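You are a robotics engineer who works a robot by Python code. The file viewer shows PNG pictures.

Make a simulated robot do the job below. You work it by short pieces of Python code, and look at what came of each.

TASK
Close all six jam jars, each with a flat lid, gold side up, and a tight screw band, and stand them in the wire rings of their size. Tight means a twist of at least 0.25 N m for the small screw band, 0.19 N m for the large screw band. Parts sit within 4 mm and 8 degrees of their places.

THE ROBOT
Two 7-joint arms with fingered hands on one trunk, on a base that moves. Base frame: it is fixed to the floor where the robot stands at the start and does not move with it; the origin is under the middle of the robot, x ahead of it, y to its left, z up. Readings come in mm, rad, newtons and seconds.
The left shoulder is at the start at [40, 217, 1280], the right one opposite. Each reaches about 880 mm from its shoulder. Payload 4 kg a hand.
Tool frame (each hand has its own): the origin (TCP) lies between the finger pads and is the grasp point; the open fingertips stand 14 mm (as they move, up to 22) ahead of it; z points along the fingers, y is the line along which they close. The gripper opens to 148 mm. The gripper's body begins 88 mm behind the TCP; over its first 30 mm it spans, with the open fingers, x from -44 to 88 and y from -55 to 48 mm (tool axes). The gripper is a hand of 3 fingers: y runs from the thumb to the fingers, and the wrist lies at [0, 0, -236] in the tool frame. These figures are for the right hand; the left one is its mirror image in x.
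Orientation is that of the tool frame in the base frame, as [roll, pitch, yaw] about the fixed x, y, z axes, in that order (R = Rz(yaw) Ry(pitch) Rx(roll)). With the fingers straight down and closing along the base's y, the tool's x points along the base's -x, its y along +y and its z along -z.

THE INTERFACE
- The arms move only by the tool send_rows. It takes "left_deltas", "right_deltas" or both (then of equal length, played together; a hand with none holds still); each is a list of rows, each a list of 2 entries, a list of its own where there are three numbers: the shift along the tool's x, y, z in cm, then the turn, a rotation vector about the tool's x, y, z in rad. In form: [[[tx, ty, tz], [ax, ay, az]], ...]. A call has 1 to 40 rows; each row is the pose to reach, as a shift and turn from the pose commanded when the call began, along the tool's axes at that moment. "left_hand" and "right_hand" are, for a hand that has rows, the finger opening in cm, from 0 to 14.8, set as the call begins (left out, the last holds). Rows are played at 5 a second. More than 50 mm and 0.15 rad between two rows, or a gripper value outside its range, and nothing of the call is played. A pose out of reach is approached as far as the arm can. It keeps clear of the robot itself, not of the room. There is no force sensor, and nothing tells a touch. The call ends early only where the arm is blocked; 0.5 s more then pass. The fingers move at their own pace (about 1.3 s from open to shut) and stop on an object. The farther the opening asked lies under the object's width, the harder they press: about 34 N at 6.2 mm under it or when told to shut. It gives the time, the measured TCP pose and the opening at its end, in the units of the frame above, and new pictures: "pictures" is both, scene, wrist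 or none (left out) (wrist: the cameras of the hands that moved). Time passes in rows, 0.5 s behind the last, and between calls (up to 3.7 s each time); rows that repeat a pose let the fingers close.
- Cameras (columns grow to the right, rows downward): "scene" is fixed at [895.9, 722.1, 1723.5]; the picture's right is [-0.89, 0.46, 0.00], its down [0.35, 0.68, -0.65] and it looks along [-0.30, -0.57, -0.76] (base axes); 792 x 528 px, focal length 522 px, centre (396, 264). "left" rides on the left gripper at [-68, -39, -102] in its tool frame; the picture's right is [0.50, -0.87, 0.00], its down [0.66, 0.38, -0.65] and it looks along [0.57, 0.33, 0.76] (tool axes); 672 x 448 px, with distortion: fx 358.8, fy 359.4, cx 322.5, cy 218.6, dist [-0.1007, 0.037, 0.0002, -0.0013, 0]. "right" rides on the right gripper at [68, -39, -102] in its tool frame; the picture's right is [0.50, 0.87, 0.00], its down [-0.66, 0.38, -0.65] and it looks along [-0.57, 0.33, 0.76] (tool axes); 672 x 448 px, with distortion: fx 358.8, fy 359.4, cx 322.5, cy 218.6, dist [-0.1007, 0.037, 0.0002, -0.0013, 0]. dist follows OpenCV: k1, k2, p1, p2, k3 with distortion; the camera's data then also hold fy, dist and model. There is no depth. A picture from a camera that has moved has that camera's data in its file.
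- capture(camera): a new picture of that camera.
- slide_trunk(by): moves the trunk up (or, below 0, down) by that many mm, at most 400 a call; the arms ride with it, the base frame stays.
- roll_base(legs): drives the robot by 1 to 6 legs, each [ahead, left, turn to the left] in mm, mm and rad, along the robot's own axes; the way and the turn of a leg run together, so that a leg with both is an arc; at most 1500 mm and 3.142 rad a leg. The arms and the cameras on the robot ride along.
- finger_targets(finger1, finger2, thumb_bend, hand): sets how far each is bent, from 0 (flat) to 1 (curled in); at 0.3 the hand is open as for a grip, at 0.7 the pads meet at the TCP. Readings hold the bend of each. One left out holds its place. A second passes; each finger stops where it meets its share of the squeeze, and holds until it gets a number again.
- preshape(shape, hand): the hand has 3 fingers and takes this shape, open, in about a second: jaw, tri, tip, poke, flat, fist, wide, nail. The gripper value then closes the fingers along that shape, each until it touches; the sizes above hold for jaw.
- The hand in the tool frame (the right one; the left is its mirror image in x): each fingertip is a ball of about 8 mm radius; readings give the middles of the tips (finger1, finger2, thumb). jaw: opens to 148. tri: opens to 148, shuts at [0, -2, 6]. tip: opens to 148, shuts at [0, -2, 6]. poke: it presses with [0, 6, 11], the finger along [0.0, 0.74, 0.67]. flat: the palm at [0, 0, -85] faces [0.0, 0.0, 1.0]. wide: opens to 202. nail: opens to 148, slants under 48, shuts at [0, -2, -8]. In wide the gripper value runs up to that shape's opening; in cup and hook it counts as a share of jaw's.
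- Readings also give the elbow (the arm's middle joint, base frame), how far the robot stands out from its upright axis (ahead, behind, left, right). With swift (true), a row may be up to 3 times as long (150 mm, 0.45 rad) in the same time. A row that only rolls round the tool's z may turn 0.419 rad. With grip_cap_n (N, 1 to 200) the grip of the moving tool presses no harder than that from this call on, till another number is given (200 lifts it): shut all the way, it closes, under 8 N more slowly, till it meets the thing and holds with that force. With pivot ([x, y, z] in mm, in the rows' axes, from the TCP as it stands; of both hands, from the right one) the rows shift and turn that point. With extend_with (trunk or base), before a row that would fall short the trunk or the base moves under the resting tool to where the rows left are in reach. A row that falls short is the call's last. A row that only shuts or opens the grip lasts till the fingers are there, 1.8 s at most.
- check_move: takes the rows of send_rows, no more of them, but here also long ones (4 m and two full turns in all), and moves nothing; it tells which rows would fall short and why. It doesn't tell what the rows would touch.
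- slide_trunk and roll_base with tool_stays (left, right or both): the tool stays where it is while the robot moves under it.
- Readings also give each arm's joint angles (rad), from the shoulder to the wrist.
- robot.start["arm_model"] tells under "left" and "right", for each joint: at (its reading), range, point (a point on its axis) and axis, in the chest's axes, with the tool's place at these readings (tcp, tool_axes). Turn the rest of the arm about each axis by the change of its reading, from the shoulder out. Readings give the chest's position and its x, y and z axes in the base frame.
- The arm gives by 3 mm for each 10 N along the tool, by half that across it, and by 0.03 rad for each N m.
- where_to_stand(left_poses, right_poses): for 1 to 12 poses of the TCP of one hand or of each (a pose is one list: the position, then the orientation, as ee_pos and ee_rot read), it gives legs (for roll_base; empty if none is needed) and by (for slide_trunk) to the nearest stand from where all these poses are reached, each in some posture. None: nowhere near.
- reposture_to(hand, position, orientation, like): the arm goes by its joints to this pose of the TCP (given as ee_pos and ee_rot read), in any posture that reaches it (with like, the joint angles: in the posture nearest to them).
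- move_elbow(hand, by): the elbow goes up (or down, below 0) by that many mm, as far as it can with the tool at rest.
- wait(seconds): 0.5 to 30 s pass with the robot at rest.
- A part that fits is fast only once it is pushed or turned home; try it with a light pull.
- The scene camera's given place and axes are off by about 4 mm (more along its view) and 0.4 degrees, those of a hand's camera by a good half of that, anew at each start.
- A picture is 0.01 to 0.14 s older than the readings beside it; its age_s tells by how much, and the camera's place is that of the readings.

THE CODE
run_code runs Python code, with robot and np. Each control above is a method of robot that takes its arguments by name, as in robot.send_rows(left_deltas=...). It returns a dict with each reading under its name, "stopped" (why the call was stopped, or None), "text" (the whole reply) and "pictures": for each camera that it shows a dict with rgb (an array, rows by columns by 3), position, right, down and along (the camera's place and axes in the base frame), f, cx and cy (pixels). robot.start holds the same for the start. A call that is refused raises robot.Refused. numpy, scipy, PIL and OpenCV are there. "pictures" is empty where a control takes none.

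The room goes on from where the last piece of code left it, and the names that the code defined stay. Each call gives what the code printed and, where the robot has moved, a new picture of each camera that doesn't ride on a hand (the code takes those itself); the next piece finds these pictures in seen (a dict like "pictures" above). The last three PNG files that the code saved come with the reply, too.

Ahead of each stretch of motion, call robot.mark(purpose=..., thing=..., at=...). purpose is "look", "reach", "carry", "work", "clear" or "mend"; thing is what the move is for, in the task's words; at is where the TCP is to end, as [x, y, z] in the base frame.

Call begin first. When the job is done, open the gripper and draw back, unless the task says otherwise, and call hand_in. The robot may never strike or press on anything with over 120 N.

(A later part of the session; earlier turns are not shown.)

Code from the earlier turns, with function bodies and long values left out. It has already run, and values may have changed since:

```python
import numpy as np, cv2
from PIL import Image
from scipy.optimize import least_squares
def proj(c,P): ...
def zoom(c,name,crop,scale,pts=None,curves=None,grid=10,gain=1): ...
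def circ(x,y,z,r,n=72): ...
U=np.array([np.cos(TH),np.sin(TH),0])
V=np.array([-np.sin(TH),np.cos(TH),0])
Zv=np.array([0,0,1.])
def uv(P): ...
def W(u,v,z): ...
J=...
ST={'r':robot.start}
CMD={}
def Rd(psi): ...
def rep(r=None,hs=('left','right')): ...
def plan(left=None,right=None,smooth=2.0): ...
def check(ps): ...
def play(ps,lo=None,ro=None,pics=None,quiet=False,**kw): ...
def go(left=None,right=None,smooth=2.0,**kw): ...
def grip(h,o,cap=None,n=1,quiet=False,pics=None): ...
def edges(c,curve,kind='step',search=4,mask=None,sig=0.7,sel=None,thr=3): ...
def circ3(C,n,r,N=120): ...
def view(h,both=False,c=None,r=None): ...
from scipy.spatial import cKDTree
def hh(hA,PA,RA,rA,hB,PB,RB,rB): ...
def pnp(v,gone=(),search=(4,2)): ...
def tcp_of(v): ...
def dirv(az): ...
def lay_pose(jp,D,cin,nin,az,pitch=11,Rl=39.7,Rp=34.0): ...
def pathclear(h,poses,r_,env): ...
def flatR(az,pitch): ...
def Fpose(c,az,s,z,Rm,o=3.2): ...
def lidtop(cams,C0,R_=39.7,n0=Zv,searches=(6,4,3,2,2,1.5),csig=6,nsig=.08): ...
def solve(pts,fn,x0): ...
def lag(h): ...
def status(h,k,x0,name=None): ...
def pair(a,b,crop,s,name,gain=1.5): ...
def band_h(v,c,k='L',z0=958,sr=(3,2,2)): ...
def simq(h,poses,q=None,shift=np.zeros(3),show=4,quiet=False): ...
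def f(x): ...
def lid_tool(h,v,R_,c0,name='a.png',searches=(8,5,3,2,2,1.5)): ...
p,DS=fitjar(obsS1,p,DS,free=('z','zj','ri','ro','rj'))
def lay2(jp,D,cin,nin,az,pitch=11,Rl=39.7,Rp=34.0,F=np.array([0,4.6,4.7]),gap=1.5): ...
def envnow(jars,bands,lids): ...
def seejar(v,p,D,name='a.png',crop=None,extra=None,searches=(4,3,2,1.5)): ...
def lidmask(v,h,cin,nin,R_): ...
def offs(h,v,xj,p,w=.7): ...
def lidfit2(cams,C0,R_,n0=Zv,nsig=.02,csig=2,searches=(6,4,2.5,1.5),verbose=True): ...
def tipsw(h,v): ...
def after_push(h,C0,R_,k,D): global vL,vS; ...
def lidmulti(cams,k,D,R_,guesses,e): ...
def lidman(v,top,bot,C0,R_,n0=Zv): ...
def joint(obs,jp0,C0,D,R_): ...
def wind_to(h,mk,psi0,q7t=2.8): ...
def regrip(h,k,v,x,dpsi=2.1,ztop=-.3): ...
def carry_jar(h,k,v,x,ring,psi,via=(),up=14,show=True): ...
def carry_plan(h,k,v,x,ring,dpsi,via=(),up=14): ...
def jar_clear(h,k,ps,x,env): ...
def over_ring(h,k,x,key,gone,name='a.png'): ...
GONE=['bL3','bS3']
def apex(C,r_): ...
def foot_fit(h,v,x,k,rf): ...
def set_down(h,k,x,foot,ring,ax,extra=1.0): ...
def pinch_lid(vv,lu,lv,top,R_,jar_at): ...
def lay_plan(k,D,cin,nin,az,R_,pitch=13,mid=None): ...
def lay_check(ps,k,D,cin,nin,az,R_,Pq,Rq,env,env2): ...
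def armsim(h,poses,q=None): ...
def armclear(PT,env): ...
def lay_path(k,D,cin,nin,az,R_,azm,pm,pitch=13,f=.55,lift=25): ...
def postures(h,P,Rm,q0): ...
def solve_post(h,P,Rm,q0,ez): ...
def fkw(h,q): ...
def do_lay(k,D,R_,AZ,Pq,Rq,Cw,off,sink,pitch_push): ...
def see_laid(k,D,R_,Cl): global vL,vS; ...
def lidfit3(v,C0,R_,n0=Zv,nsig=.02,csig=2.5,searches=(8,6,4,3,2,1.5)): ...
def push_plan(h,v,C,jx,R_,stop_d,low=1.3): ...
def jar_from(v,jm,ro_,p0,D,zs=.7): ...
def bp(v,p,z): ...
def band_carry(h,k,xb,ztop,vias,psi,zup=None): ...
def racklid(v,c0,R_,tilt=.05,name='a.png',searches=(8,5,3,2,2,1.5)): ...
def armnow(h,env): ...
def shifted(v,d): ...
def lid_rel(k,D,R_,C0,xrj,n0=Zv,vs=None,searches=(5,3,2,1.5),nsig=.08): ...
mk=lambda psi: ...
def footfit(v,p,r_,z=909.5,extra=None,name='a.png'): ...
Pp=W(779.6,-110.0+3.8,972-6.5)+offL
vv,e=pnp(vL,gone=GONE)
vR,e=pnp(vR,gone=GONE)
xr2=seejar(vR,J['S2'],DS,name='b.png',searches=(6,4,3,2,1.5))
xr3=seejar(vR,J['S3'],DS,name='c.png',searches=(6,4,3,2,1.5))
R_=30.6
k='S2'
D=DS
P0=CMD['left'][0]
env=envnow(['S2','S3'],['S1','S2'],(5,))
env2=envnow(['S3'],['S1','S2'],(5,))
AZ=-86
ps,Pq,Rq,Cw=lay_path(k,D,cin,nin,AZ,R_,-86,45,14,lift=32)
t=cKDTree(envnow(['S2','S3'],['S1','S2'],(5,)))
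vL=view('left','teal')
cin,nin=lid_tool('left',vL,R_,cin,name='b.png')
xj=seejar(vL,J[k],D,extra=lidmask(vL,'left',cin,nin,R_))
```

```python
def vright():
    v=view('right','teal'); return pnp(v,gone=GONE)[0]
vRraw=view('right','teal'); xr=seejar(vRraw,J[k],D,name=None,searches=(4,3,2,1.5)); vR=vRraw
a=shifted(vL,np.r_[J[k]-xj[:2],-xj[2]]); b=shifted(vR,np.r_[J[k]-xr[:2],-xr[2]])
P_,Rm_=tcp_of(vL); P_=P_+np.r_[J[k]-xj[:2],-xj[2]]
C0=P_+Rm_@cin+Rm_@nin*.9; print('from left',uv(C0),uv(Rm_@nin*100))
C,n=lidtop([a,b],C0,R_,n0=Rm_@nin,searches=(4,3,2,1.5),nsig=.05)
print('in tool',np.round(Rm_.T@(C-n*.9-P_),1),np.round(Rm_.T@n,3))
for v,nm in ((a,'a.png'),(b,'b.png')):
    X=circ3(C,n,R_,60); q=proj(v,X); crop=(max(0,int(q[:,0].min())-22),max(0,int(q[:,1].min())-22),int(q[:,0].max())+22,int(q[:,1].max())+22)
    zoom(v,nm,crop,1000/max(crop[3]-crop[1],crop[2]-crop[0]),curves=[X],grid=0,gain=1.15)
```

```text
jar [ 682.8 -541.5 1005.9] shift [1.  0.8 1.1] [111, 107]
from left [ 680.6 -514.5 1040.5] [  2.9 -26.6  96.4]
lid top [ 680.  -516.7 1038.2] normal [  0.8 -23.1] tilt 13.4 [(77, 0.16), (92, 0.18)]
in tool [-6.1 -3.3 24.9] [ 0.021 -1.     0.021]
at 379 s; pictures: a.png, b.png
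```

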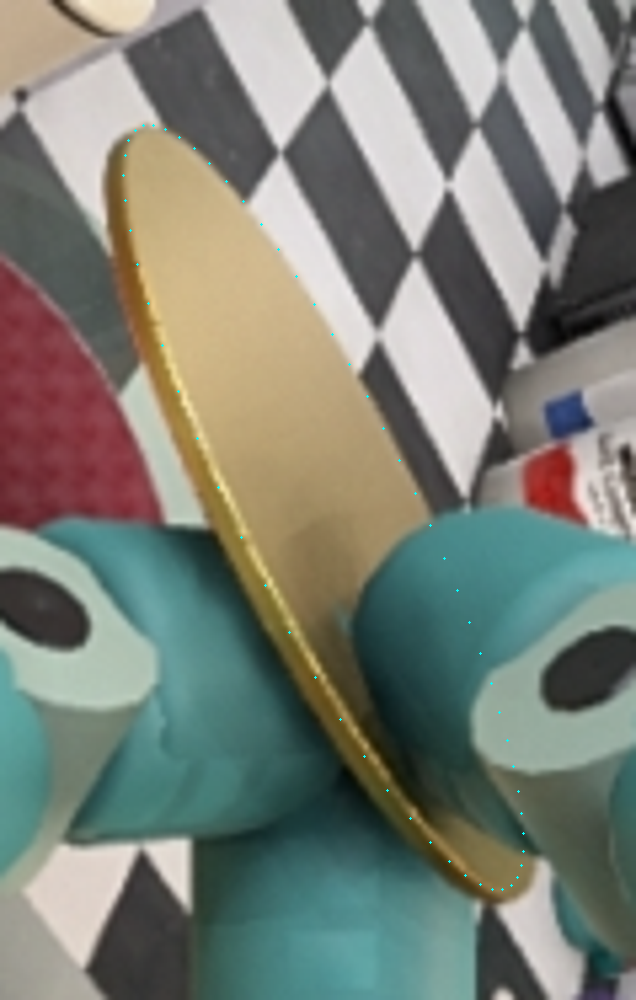

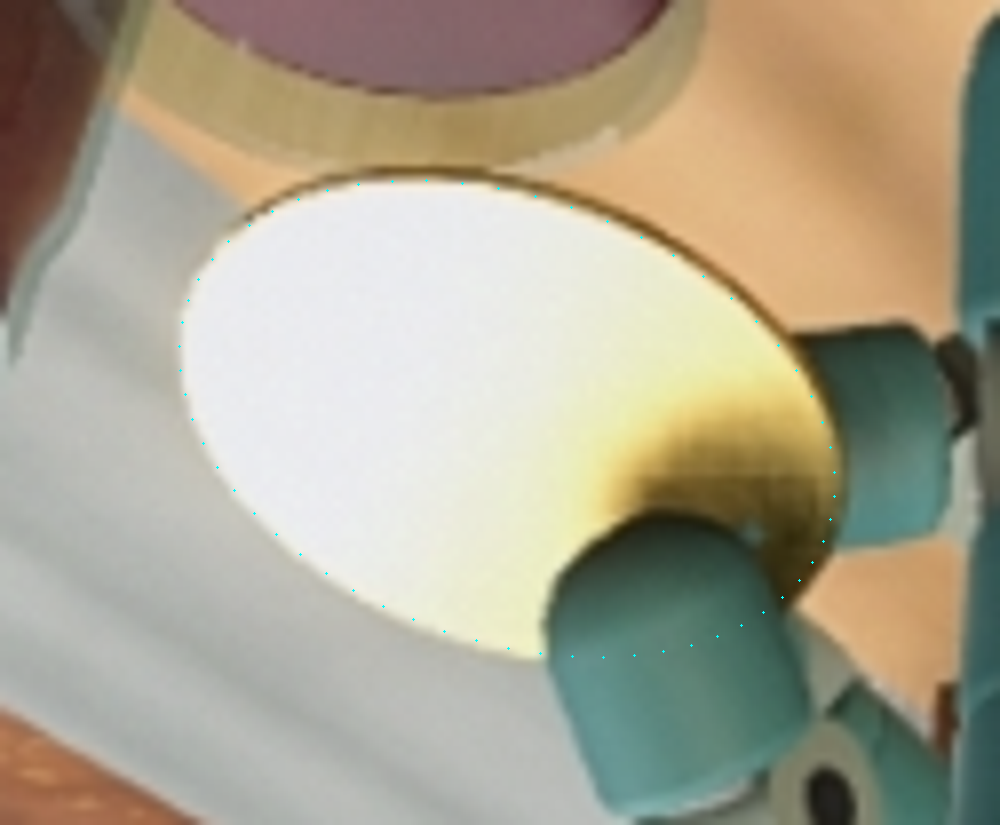

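```python
cin=np.array([-6.3,-3.7,23.9]); nin=np.array([.012,-1,.028]); nin/=np.linalg.norm(nin)
Pq,Rq,d_,Cw=lay_pose(J[k],D,cin,nin,AZ,pitch=13,Rl=R_,Rp=R_-5.7); off=offs('left',vL,xj,J[k]); print(uv(Pq),d_,uv(Cw),uv(off))
Cl=do_lay(k,D,R_,AZ,Pq,Rq,Cw,off,7,16)
if Cl is not None:
    vL=view('left','teal'); vR=view('right','teal')
    C,n,xl=lid_rel(k,D,R_,np.r_[Cl[:2],D['z']+4.5],xr,searches=(7,5,3,2,1.5))
```

```text
[ 672.4 -499.7 1011.1] 19.058141723266523 [ 680.4 -523.3 1010. ] [-0.9  2.6  0.1]
lay error [1.  1.4 0.7] q5 -1.079
t 385.4 stopped None chest z 1284.6
  left uvz [ 679.1 -477.7 1011.6] z-axis [ 0.069 -0.959 -0.277] psi 0.068 open 5.0  err(uvz) [ 2.7 -1.9  1.5] rot(tool) [-0.001  -0.002   0.0005]
     q [1.058, 0.335, -1.396, 1.412, -1.073, 0.555, -1.342] elbow [ 499.5  -24.  1115.4] tips [[-6.8, 4.7, 3.7], [5.8, 3.4, 4.5], [0.1, -7.8, 5.3]]
jar [ 682.6 -541.8 1004.8] shift [0.9 0.5 0.1] [10, 33]
lid top [ 682.1 -524.6 1007.5] normal [-2.2  0.7] tilt 1.3 [(55, 0.36), (101, 0.16)]
lid-jar [ 0.3 17.7  2.8] tips-jar [[2.7, 63.9, 1.6], [-9.8, 61.8, 2.6], [-3.8, 58.4, 13.2]]
at 385 s; pictures: scene, c.png, a.png, b.png
```

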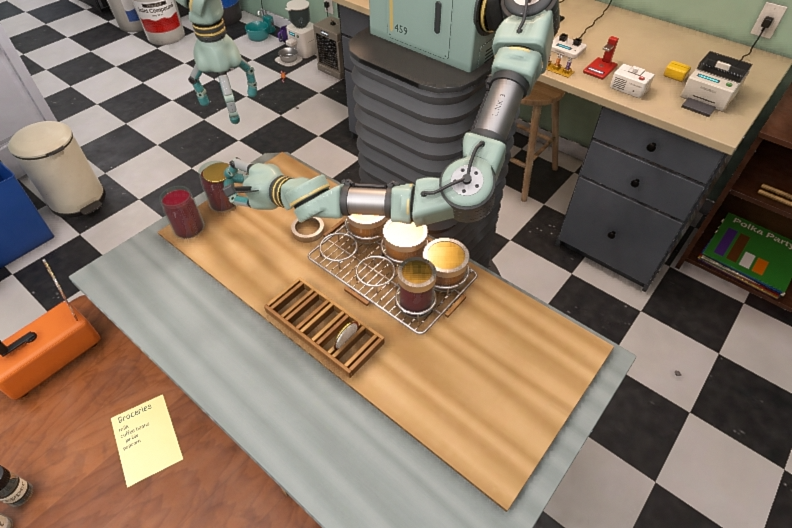

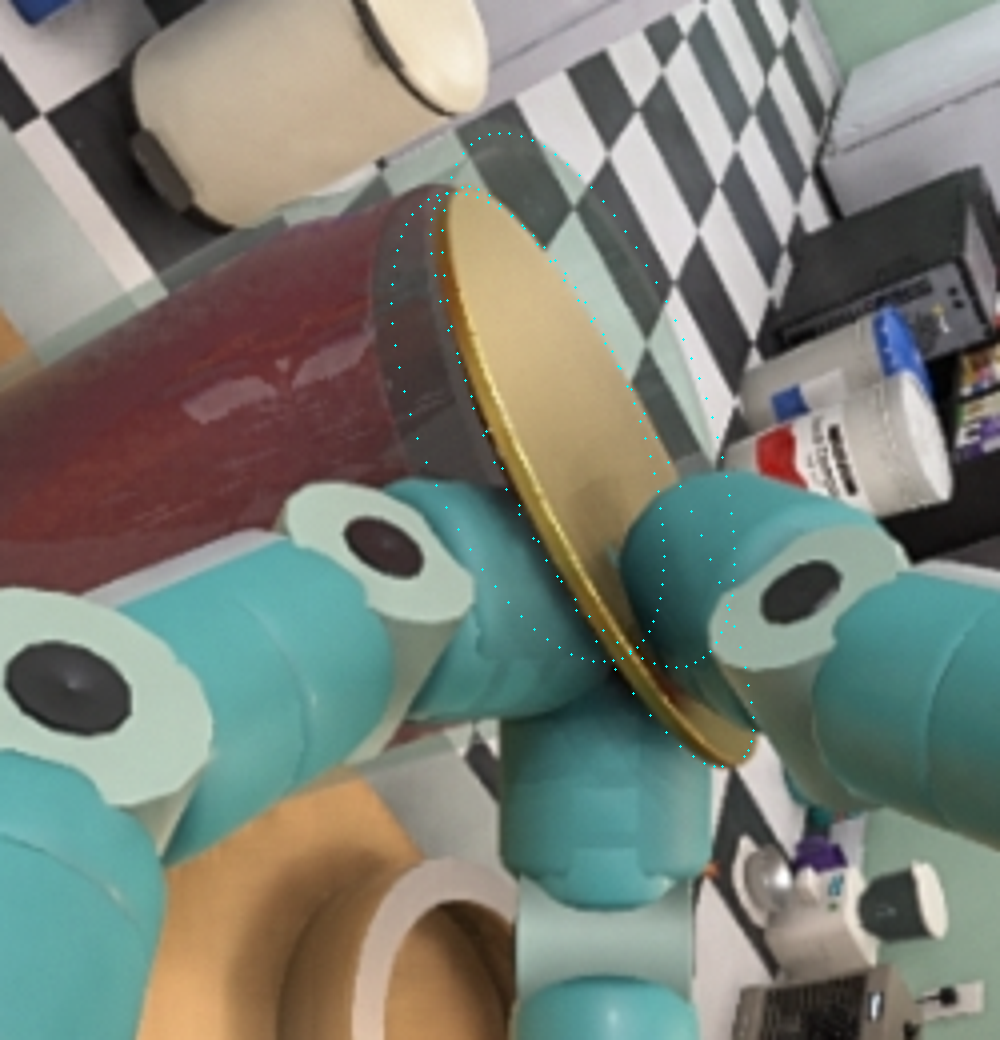

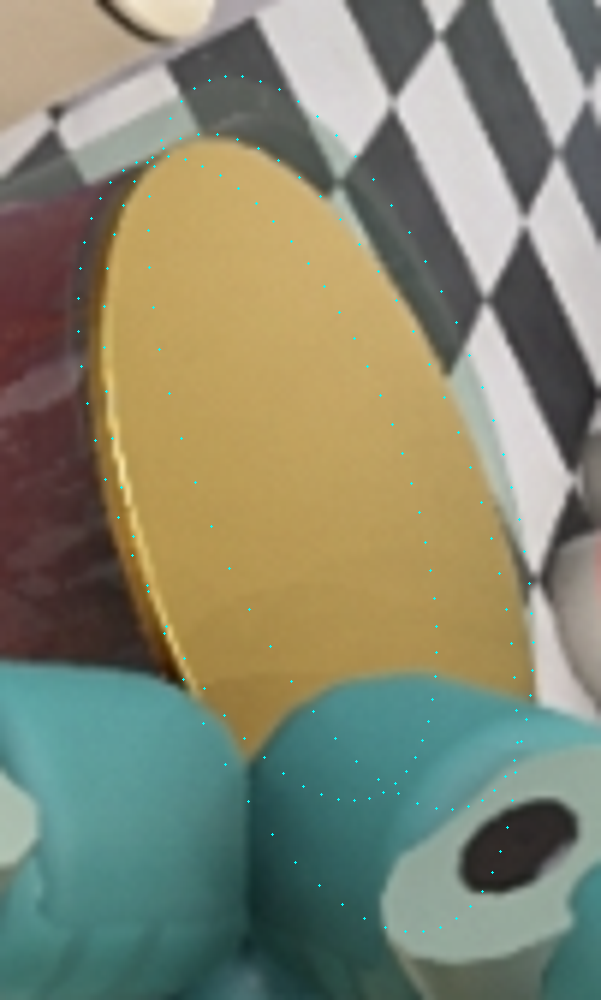

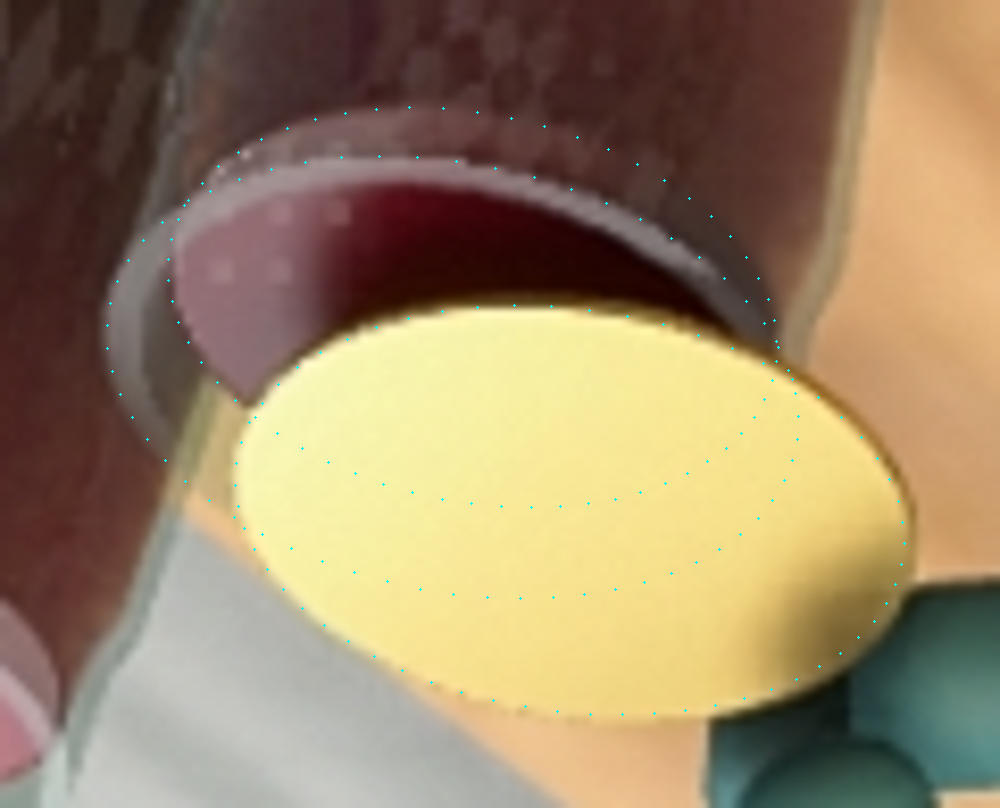

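```python
grip('left',4.6,10,n=2,quiet=True); print(ST['r']['left_fingertips'])
C,n,xj=see_laid(k,D,R_,C)
def lid_right(k,D,R_,C0,xr,dz=4.6,name='b.png',level=True):
    """lid against the jar in the right camera alone, its middle taken to be dz over the rim"""
    b=shifted(vR,np.r_[J[k]-xr[:2],-xr[2]]); x=np.r_[C0[:2],0,0]
    def cur(x):
        n=Zv+x[2]*U+x[3]*V; n=n/np.linalg.norm(n); return circ3(np.r_[x[:2],D['z']+dz],n,R_,120)
    for sr in (5,3,2,1.5):
        i,p,nn=edges(b,cur(x),'step',sr,b['mask'],thr=8)
        def f(x):
            e=((proj(b,cur(x)[i])-p)*nn).sum(1)/(.15*sr); return np.r_[np.sign(e)*np.sqrt(np.log1p(e*e))*.5,x[2:]/(.01 if level else .1)]
        x=least_squares(f,x).x
    print('right: lid-jar',uv(np.r_[x[:2]-J[k],dz]),'normal',np.round(x[2:]*100,1),len(i))
    X=np.r_[cur(x)[::2],circ(*J[k],D['z'],D['ro'],60),circ(*J[k],D['zj'],D['rj'],60)]; q=proj(b,X); crop=(max(0,int(q[:,0].min())-12),max(0,int(q[:,1].min())-12),int(q[:,0].max())+12,int(q[:,1].max())+12)
    if name: zoom(b,name,crop,1000/max(crop[3]-crop[1],crop[2]-crop[0]),curves=[X],grid=0,gain=1.15)
    return x[:2]-J[k],x[2:]
vR=view('right','teal'); dr,nr=lid_right(k,D,R_,C,xr); lid_right(k,D,R_,C,xr,dz=3.5,name=None)
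```

```text
[[-8.6, 4.4, 5.9], [8.6, 5.1, 5.9], [0.4, -10.0, 6.4]]
lid top [ 682.  -524.5 1008.8] normal [-0.3 -0.8] [(38, 0.15), (24, 0.16)]
jar [ 682.6 -541.8 1004.9] shift [0.9 0.5 0.2] [9, 35]
tips [[687.3, -480.0, 1006.1], [670.1, -481.1, 1005.5], [678.6, -485.1, 1019.8]] lid off [-0.6 17.3  3.9] cam-read [-0.8  1.5  0.4]
right: lid-jar [-1.5 16.3  4.6] normal [-0.8 -0.5] 115
right: lid-jar [-0.4 17.1  3.5] normal [-1.4 -0.5] 116
at 386 s; pictures: scene, a.png, b.png
```

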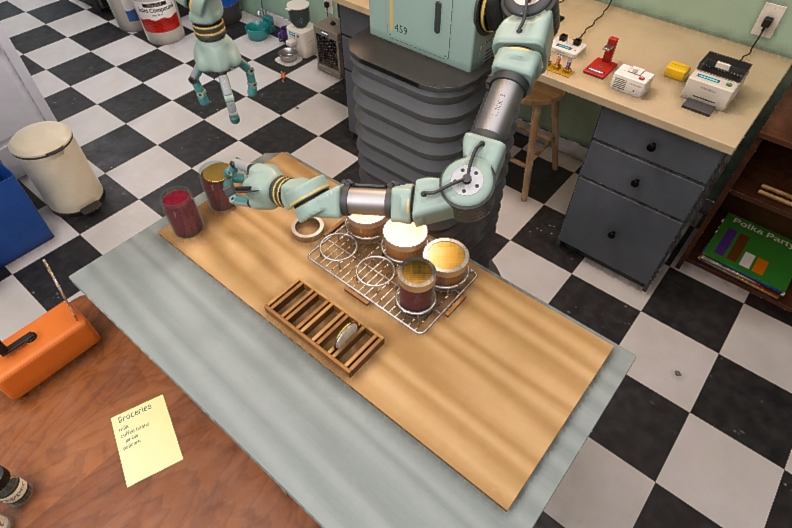

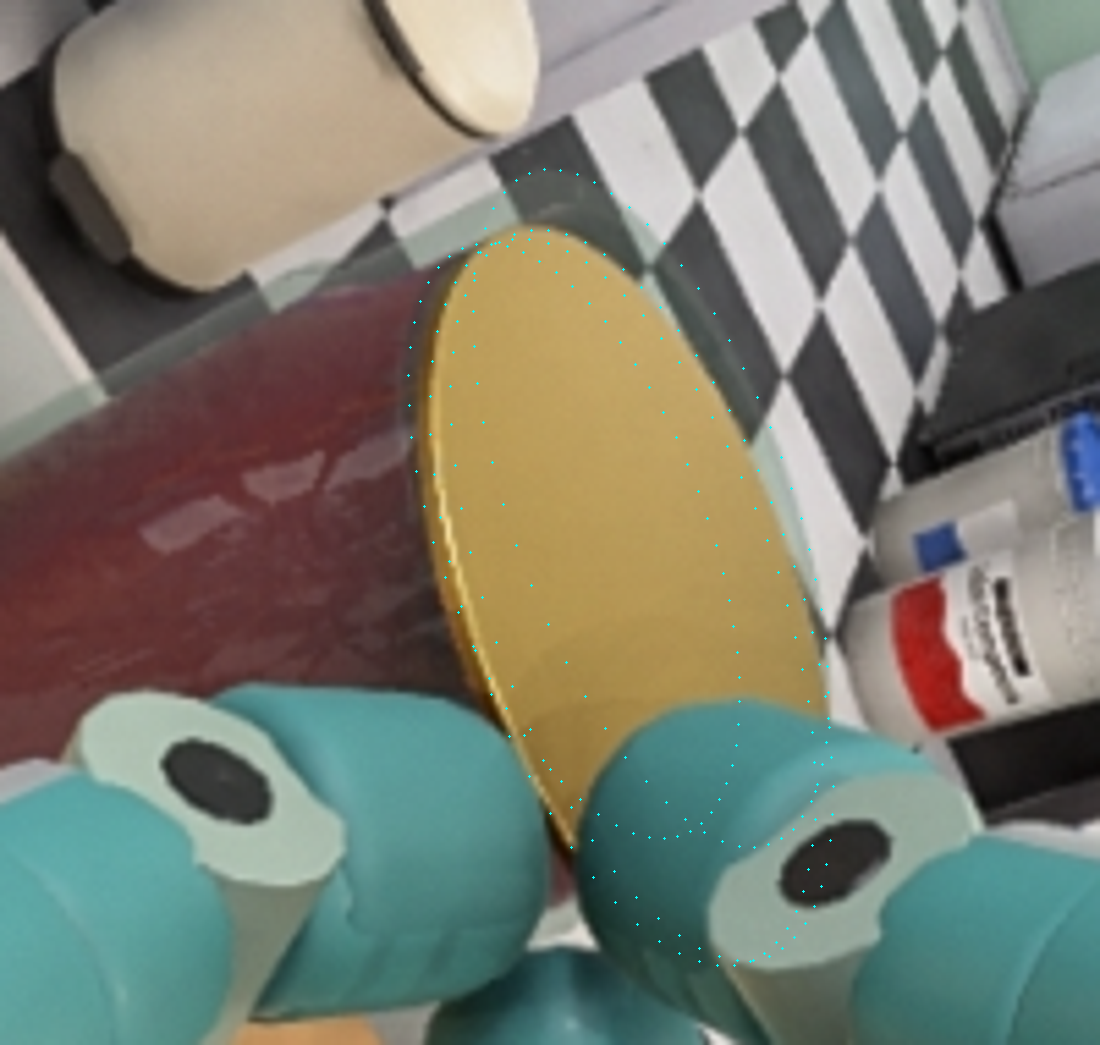

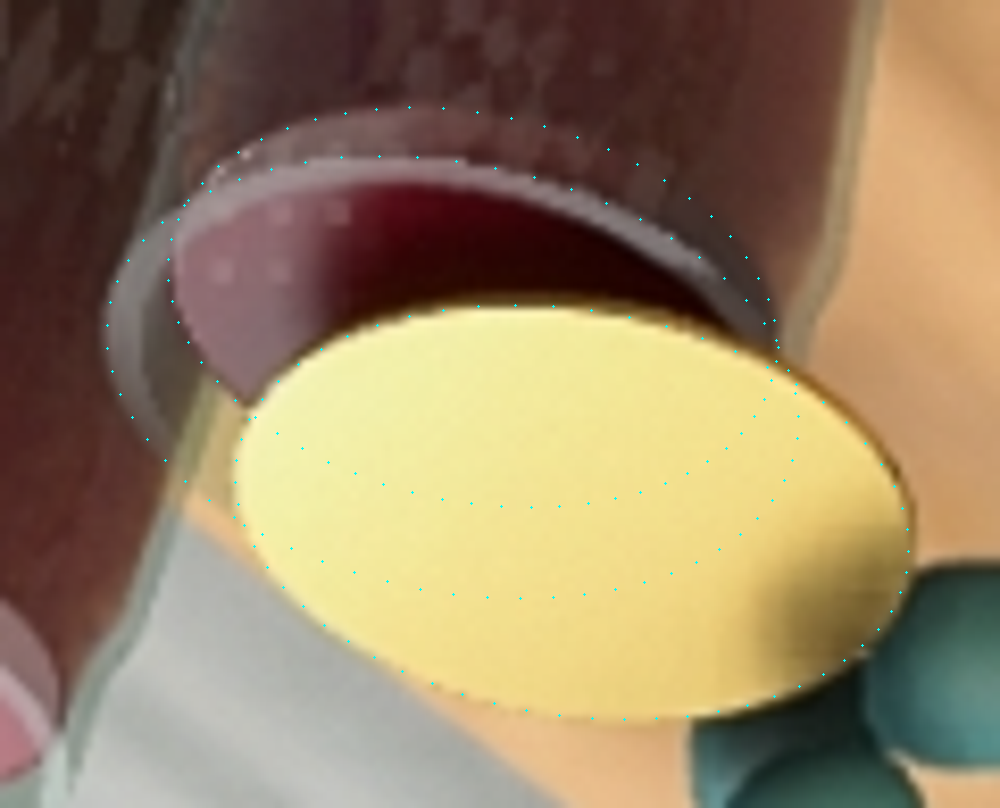

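```python
jx=np.r_[C[:2]-W(-.9,16.9,0)[:2],0]
wp,e=push_plan('left',vL,C+Zv*.2,jx,R_,7)
go(left=wp,smooth=1.0)
vL=view('left','teal'); vR=view('right','teal')
C0=np.r_[xj[:2],C[2]]-e*7
C,n=lidfit2([vL],C0,R_,nsig=.04,searches=(6,4,2.5,1.5))
print('tips-lid',[uv(t-C).tolist() for t in tipsw('left',vL)])
zoom(vL,'a.png',(220,10,420,200),5.5,curves=[circ3(C,n,R_,60),circ3(C-1.8*n,n,R_,60)],grid=0,gain=1.1)
dr,nr=lid_right(k,D,R_,np.r_[J[k],0]-e*7,xr,dz=4.2,level=False)
```

```text
d 16.9 push az -87.0 side 1.1 gap 7.6 thumb below top -3.0
t 388.0 stopped None chest z 1284.6
  left uvz [ 682.  -494.7 1006.1] z-axis [ 0.071 -0.958 -0.277] psi 0.070 open 4.3  err(uvz) [ 3.6 -1.4  0.3] rot(tool) [-0.001  -0.0039 -0.0001]
     q [1.054, 0.286, -1.396, 1.363, -1.077, 0.553, -1.349] elbow [ 497.6  -37.9 1113.8] tips [[-8.6, 4.4, 5.9], [8.6, 5.1, 5.9], [0.4, -10.0, 6.4]]
lid top [ 683.9 -533.9 1010.5] normal [3.  5.5] [(38, 0.26), (17, 0.14)]
tips-lid [[6.5, 36.4, -10.0], [-10.7, 35.4, -10.7], [-2.2, 31.3, 3.7]]
right: lid-jar [1.4 6.7 4.2] normal [-1.4  7.2] 91
at 388 s; pictures: scene, a.png, b.png
```

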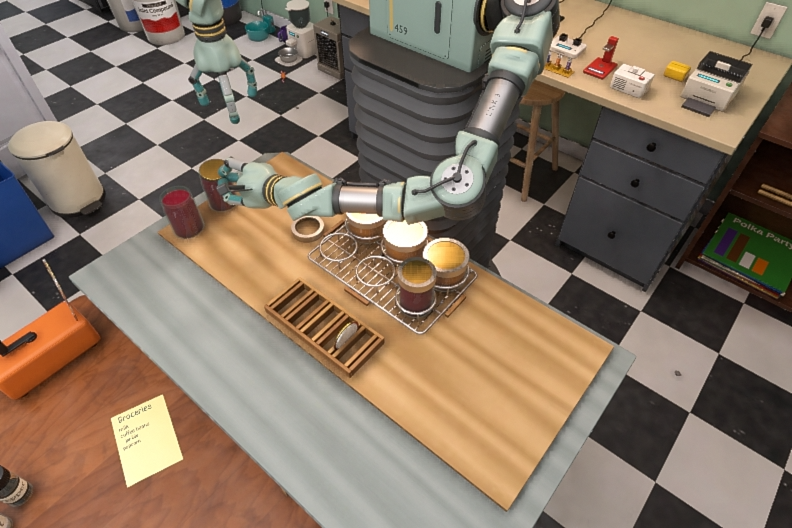

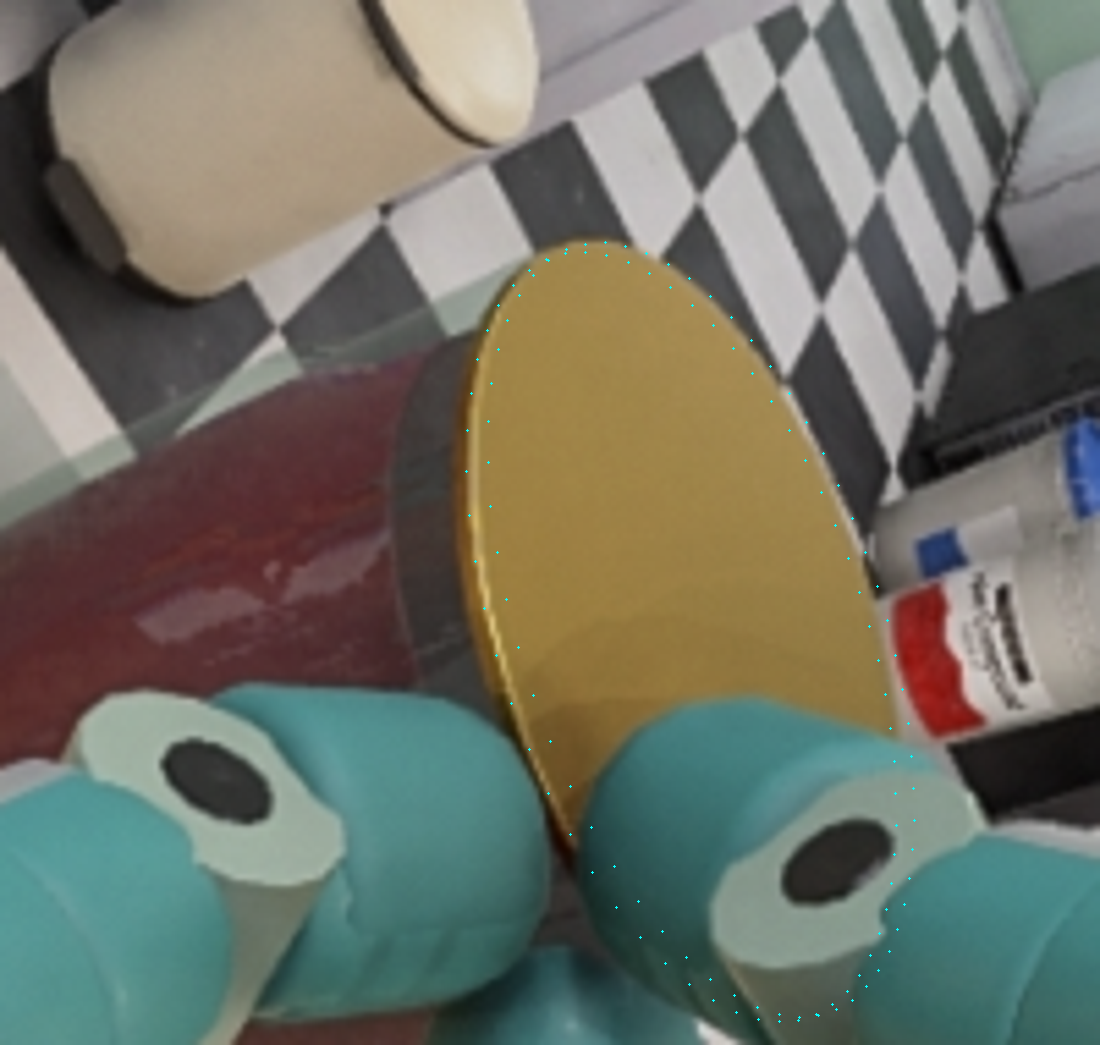

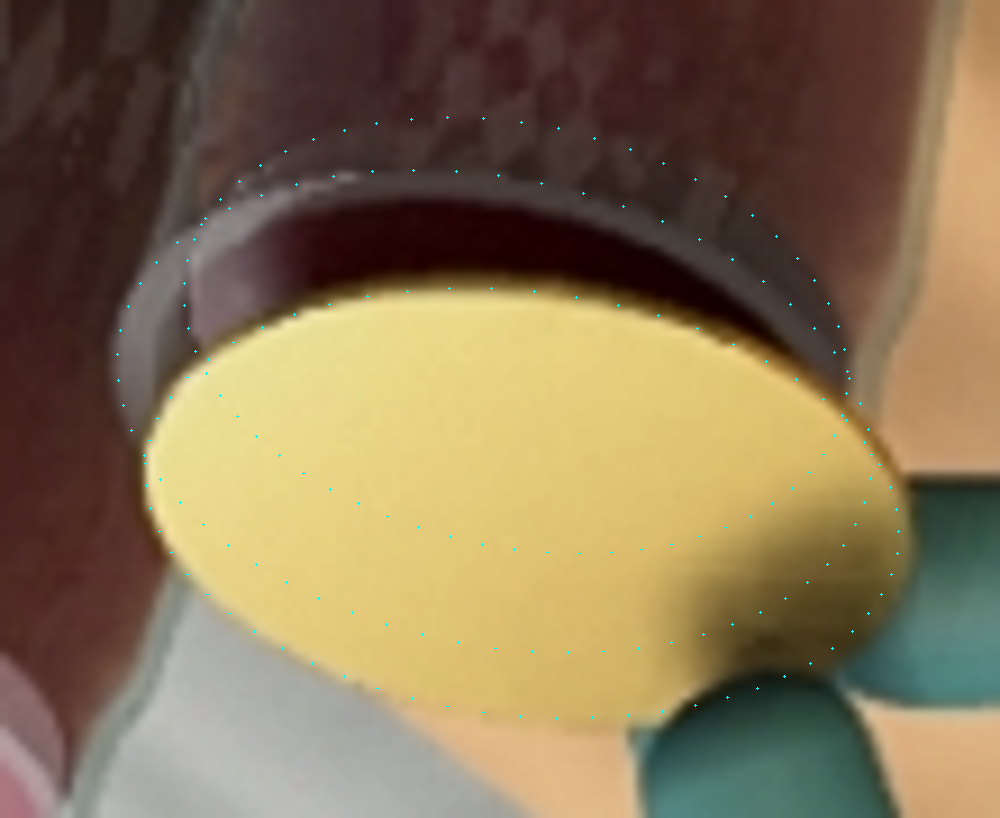

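```python
C,n,xl=lid_rel(k,D,R_,np.r_[J[k],D['z']+6]+V*6,xr,n0=(Zv+V*.09)/np.linalg.norm(Zv+V*.09),searches=(4,3,2,1.5))
for dz in (5.5,6.5): lid_right(k,D,R_,C,xr,dz=dz,level=False,name=None)
```

```text
jar [ 683.  -541.4 1004.4] shift [ 1.3  0.9 -0.4] [8, 23]
lid top [ 682.7 -536.3 1009. ] normal [0.1 9.8] tilt 5.6 [(62, 0.49), (88, 0.24)]
lid-jar [0.9 6.  4.3] tips-jar [[7.3, 43.9, -3.9], [-9.9, 42.8, -4.6], [-1.4, 38.8, 9.8]]
right: lid-jar [0.1 5.9 5.5] normal [-0.8  6.5] 94
right: lid-jar [-0.9  5.2  6.5] normal [-0.3  6.4] 91
at 388 s; pictures: a.png, b.png
```

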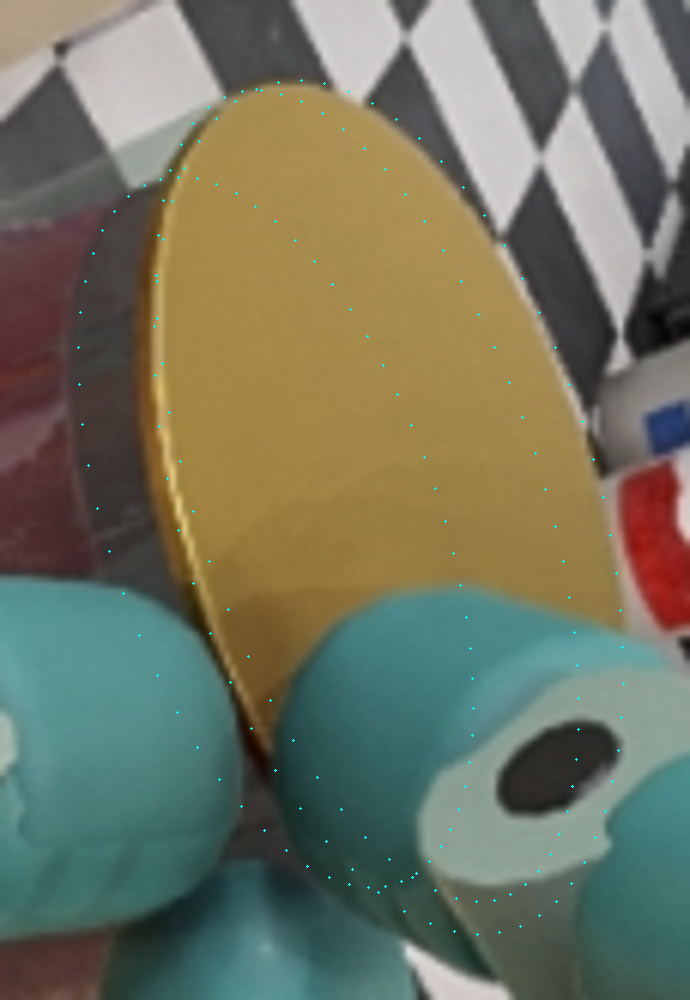

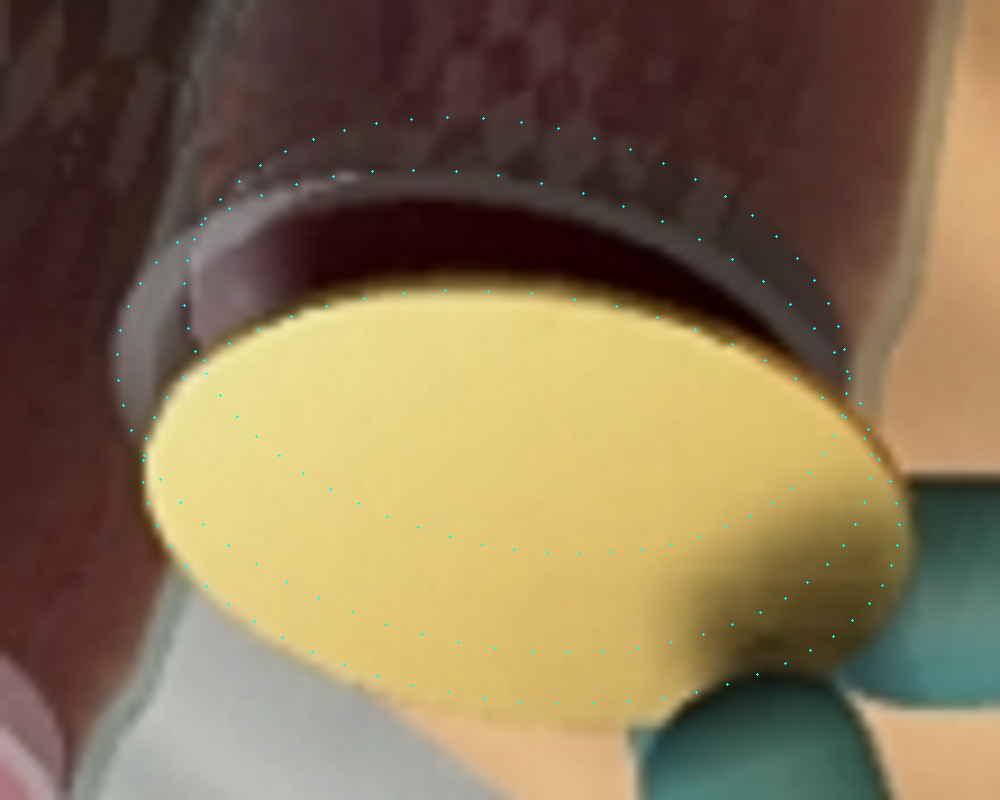

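```python
P0,R0=CMD['left']; mv=W(-.2,-6.3,0)
go(left=[(P0+mv+Zv*.1,None,2.2,.1),(P0+mv-Zv*1.2,None,2,.1),(P0+mv-Zv*.2-dirv(AZ)*5,None,3,.1)],smooth=1.0)
vL=view('left','teal'); vR=view('right','teal')
C,n=lidfit2([vL],np.r_[xj[:2],D['z']+2],R_,nsig=.04,searches=(6,4,2.5,1.5))
zoom(vL,'a.png',(220,10,420,200),5.5,curves=[circ3(C,n,R_,60),circ3(C-1.8*n,n,R_,60)],grid=0,gain=1.1)
dr,nr=lid_right(k,D,R_,np.r_[J[k],0],xr,dz=1.8,level=False)
```

```text
t 389.8 stopped None chest z 1284.6
  left uvz [ 680.4 -495.3 1005.4] z-axis [ 0.071 -0.958 -0.277] psi 0.070 open 4.8  err(uvz) [ 2.5 -0.7 -0.2] rot(tool) [-0.001  -0.0039 -0.0001]
     q [1.054, 0.286, -1.398, 1.367, -1.08, 0.548, -1.344] elbow [ 497.6  -37.9 1113.8] tips [[-8.6, 4.4, 5.9], [8.6, 5.1, 5.9], [0.4, -10.0, 6.4]]
lid top [ 683. -542. 1007.] normal [-0.7 -1.8] [(44, 0.11), (23, 0.07)]
right: lid-jar [ 0.  -1.6  1.8] normal [-2.   0.2] 120
at 390 s; pictures: scene, a.png, b.png
```

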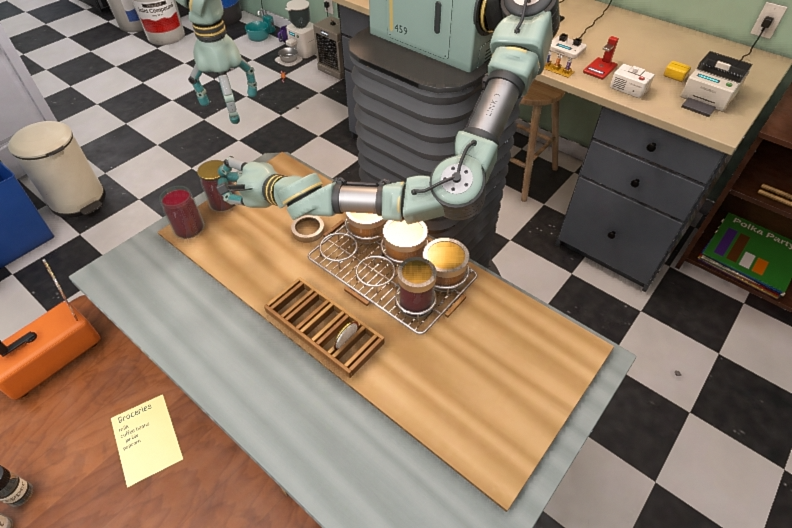

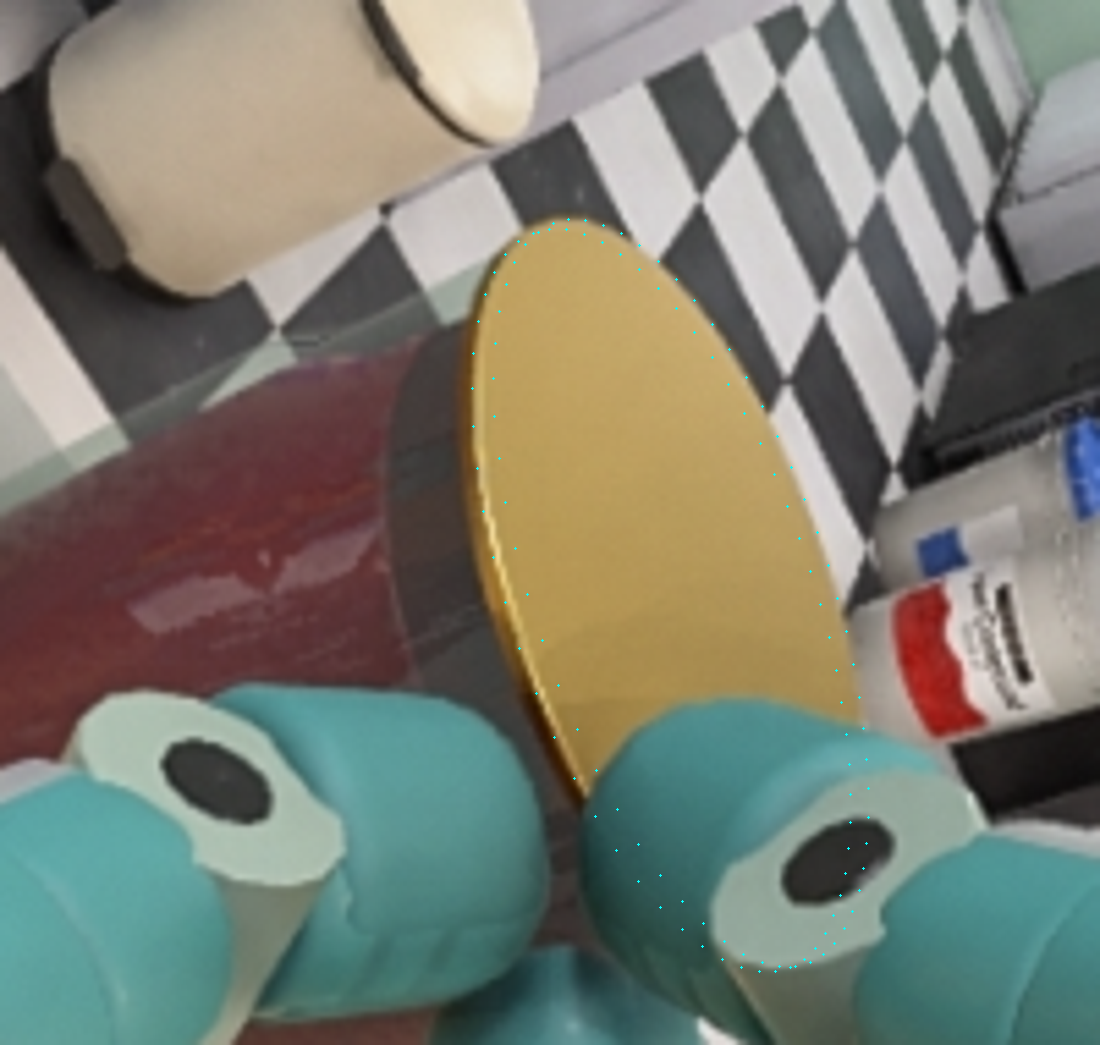

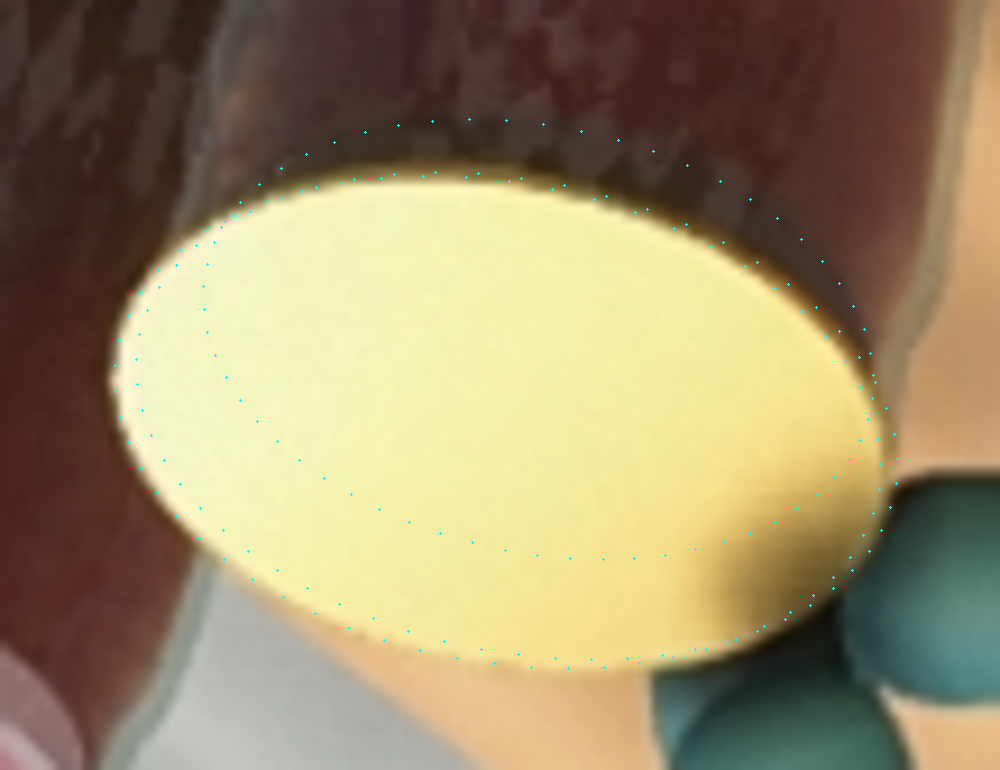

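```python
P0,R0=CMD['left']; hovL=W(779.5,-70.5+5,972+35)+W(-2,2,-.5)
wl=[(P0-dirv(AZ)*12+Zv*10,None,9,.1),(P0-dirv(AZ)*70+Zv*55+U*15,flatR(-88,32),26,.13),(W(755,-210,1072),flatR(-90,70),30,.13),(hovL+Zv*22,Rd(0),28,.13),(hovL,Rd(0),12,.1)]
ps=plan(left=wl,smooth=3); check(ps)
env=envnow(['S2','S3'],['S1','S2'],(5,))
Q,E,PT=armsim('left',ps['left']); print(Q[-1].round(2),Q[:,4].min(),armclear(PT,env),pathclear('left',ps['left'][2:],25,env))
assert Q[:,4].min()>-2.7 and E.max()<.005
robot.mark(purpose='reach',thing='small flat lid',at=list(W(779.5,-66.5,965.5)))
play(ps,lo=28)
vL=view('left','teal'); vv,e=pnp(vL,gone=GONE); print(np.round(e,1),uv(tcp_of(vv)[0]))
c_,t_=racklid(vv,W(779.5,-70.3,941.4),30.6,tilt=.055,searches=(4,3,2,2,1.5))
```

```text
23 rows; every row is in reach
left fingertips at the last pose, as now bent (base frame): [[749.0, 253.0, 1002.0], [732.0, 246.0, 1002.0], [746.0, 235.0, 1002.0]]
[ 1.74  0.45 -2.19  1.   -1.53  1.44 -1.57] -1.5311302322030373 61.8 (22.4, 0, 35, [668.0, -512.0, 1009.0])
t 395.4 stopped None chest z 1282.9
  left uvz [ 779.3  -66.7 1008.4] z-axis [ 0.003  0.005 -1.   ] psi 0.002 open 27.9  err(uvz) [ 1.8 -3.2  1.9] rot(tool) [-0.0046 -0.003  -0.0016]
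     q [1.765, 0.456, -2.194, 1.037, -1.541, 1.436, -1.538] elbow [ 524.5   23.9 1331.2] tips [[-18.5, 10.6, 5.9], [19.3, 10.7, 5.8], [0.0, -22.7, 5.9]]
[ 0.4 -0.3 -0.3  0.7  0.8  0.2] [ 778.9  -65.4 1007.9]
centre [780.1 -71.1 942.6] normal [  0.1 -99.8   6.2] at pinch [780.1 -69.8 963.1] 70
at 395 s; pictures: scene, a.png
```

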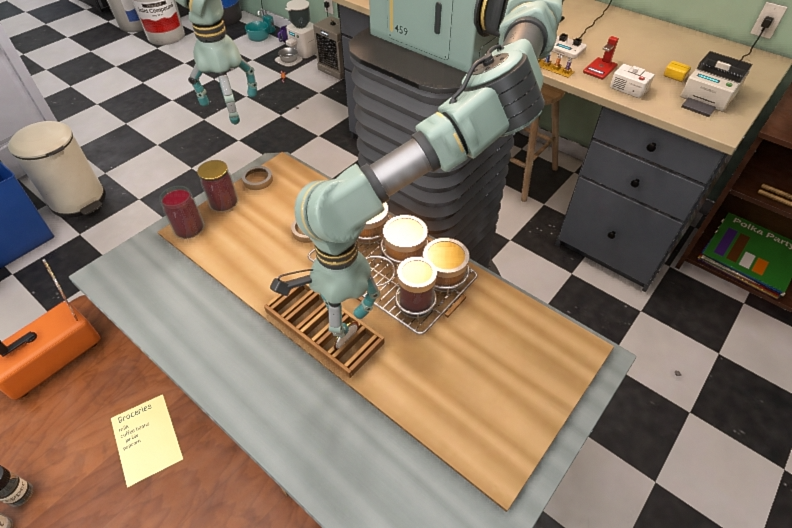

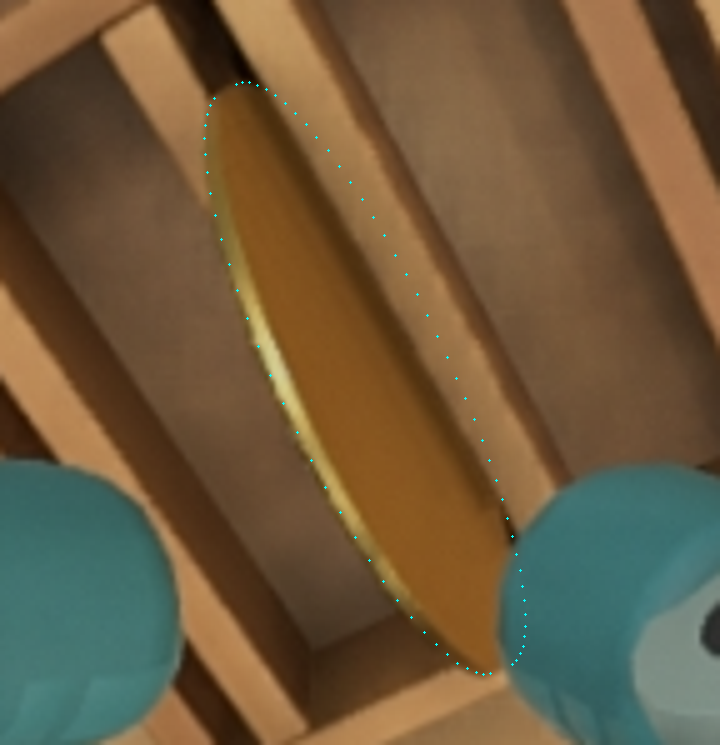

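```python
k='S3'
vL,cin,nin=pinch_lid(vv,779.6,-70.2,972.0,30.6,np.r_[J[k],1008]); rep(hs=['left'])
env=envnow(['S2','S3'],['S1','S2'],()); env2=envnow(['S2'],['S1','S2'],())
for az,azm,pm,pitch in ((-66,-74,45,14),(-72,-76,45,14),(-78,-80,45,14),(-84,-84,45,14)):
    ps,Pq,Rq,Cw=lay_path(k,D,cin,nin,az,R_,azm,pm,pitch,lift=32)
    ext=[(Pq,Rq),(Fpose(J[k],az,38,D['z']-3,flatR(az,16)),flatR(az,16))]
    check({'left':ps['left']+ext})
    Q,E,PT=armsim('left',ps['left']+ext)
    print(az,'q',Q[-1].round(2),'elbow',uv(PT[-1][0]),'arm hover',armclear(PT[:-2],env),'arm',armclear(PT,env),pathclear('left',ps['left']+ext,20,env2))
```

```text
at pinch [779.3 -67.1 965.2] wanted [779.6 -66.4 965.5]
[[-6.2, 5.3, 4.7], [6.4, 4.5, 4.2], [-0.5, -8.4, 6.0]]
lid in tool [-4.7 -5.4 22.4] [-0.007 -0.999 -0.033] 38 0.21
t 401.2 stopped None chest z 1282.9
  left uvz [ 778.3  -66.2 1039.3] z-axis [ 0.003  0.004 -1.   ] psi 0.002 open 2.4  err(uvz) [ 0.3 -2.3  2.2] rot(tool) [-0.0036 -0.003  -0.0016]
     q [1.817, 0.457, -2.192, 1.044, -1.545, 1.496, -1.562] elbow [ 520.6   26.5 1349.6] tips [[-5.6, 4.2, 5.3], [6.6, 5.0, 4.0], [0.5, -10.2, 6.6]]
23 rows; every row is in reach
left fingertips at the last pose, as now bent (base frame): [[906.0, -157.0, 1004.0], [897.0, -165.0, 1004.0], [906.0, -164.0, 1017.0]]
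-66 q [ 1.36  0.19 -1.95  1.26 -1.71 -0.21  0.16] elbow [ 539.5  -77.4 1197.8] arm hover 104.5 arm 84.4 (20.9, 21, 28, [701.0, -515.0, 995.0])
23 rows; every row is in reach
left fingertips at the last pose, as now bent (base frame): [[910.0, -154.0, 1004.0], [900.0, -162.0, 1004.0], [908.0, -162.0, 1017.0]]
-72 q [ 1.07  0.19 -1.33  1.13 -1.13  0.45 -1.23] elbow [ 507.9  -78.8 1113.9] arm hover 89.5 arm 71.2 (28.4, 21, 29, [703.0, -517.0, 995.0])
23 rows; every row is in reach
left fingertips at the last pose, as now bent (base frame): [[913.0, -152.0, 1004.0], [903.0, -158.0, 1004.0], [911.0, -160.0, 1017.0]]
-78 q [ 1.09  0.14 -1.3   0.96 -1.    0.68 -1.54] elbow [ 513.3  -96.6 1121.2] arm hover 89.7 arm 78.2 (35.7, 21, 29, [703.0, -517.0, 995.0])
23 rows; every row is in reach
left fingertips at the last pose, as now bent (base frame): [[917.0, -151.0, 1004.0], [906.0, -156.0, 1004.0], [914.0, -158.0, 1017.0]]
-84 q [ 1.14  0.06 -1.32  0.72 -0.91  0.93 -1.8 ] elbow [ 521.  -125.4 1136.2] arm hover 99.8 arm 90.6 (43.1, 21, 29, [703.0, -517.0, 995.0])
at 401 s; pictures: scene, a.png
```

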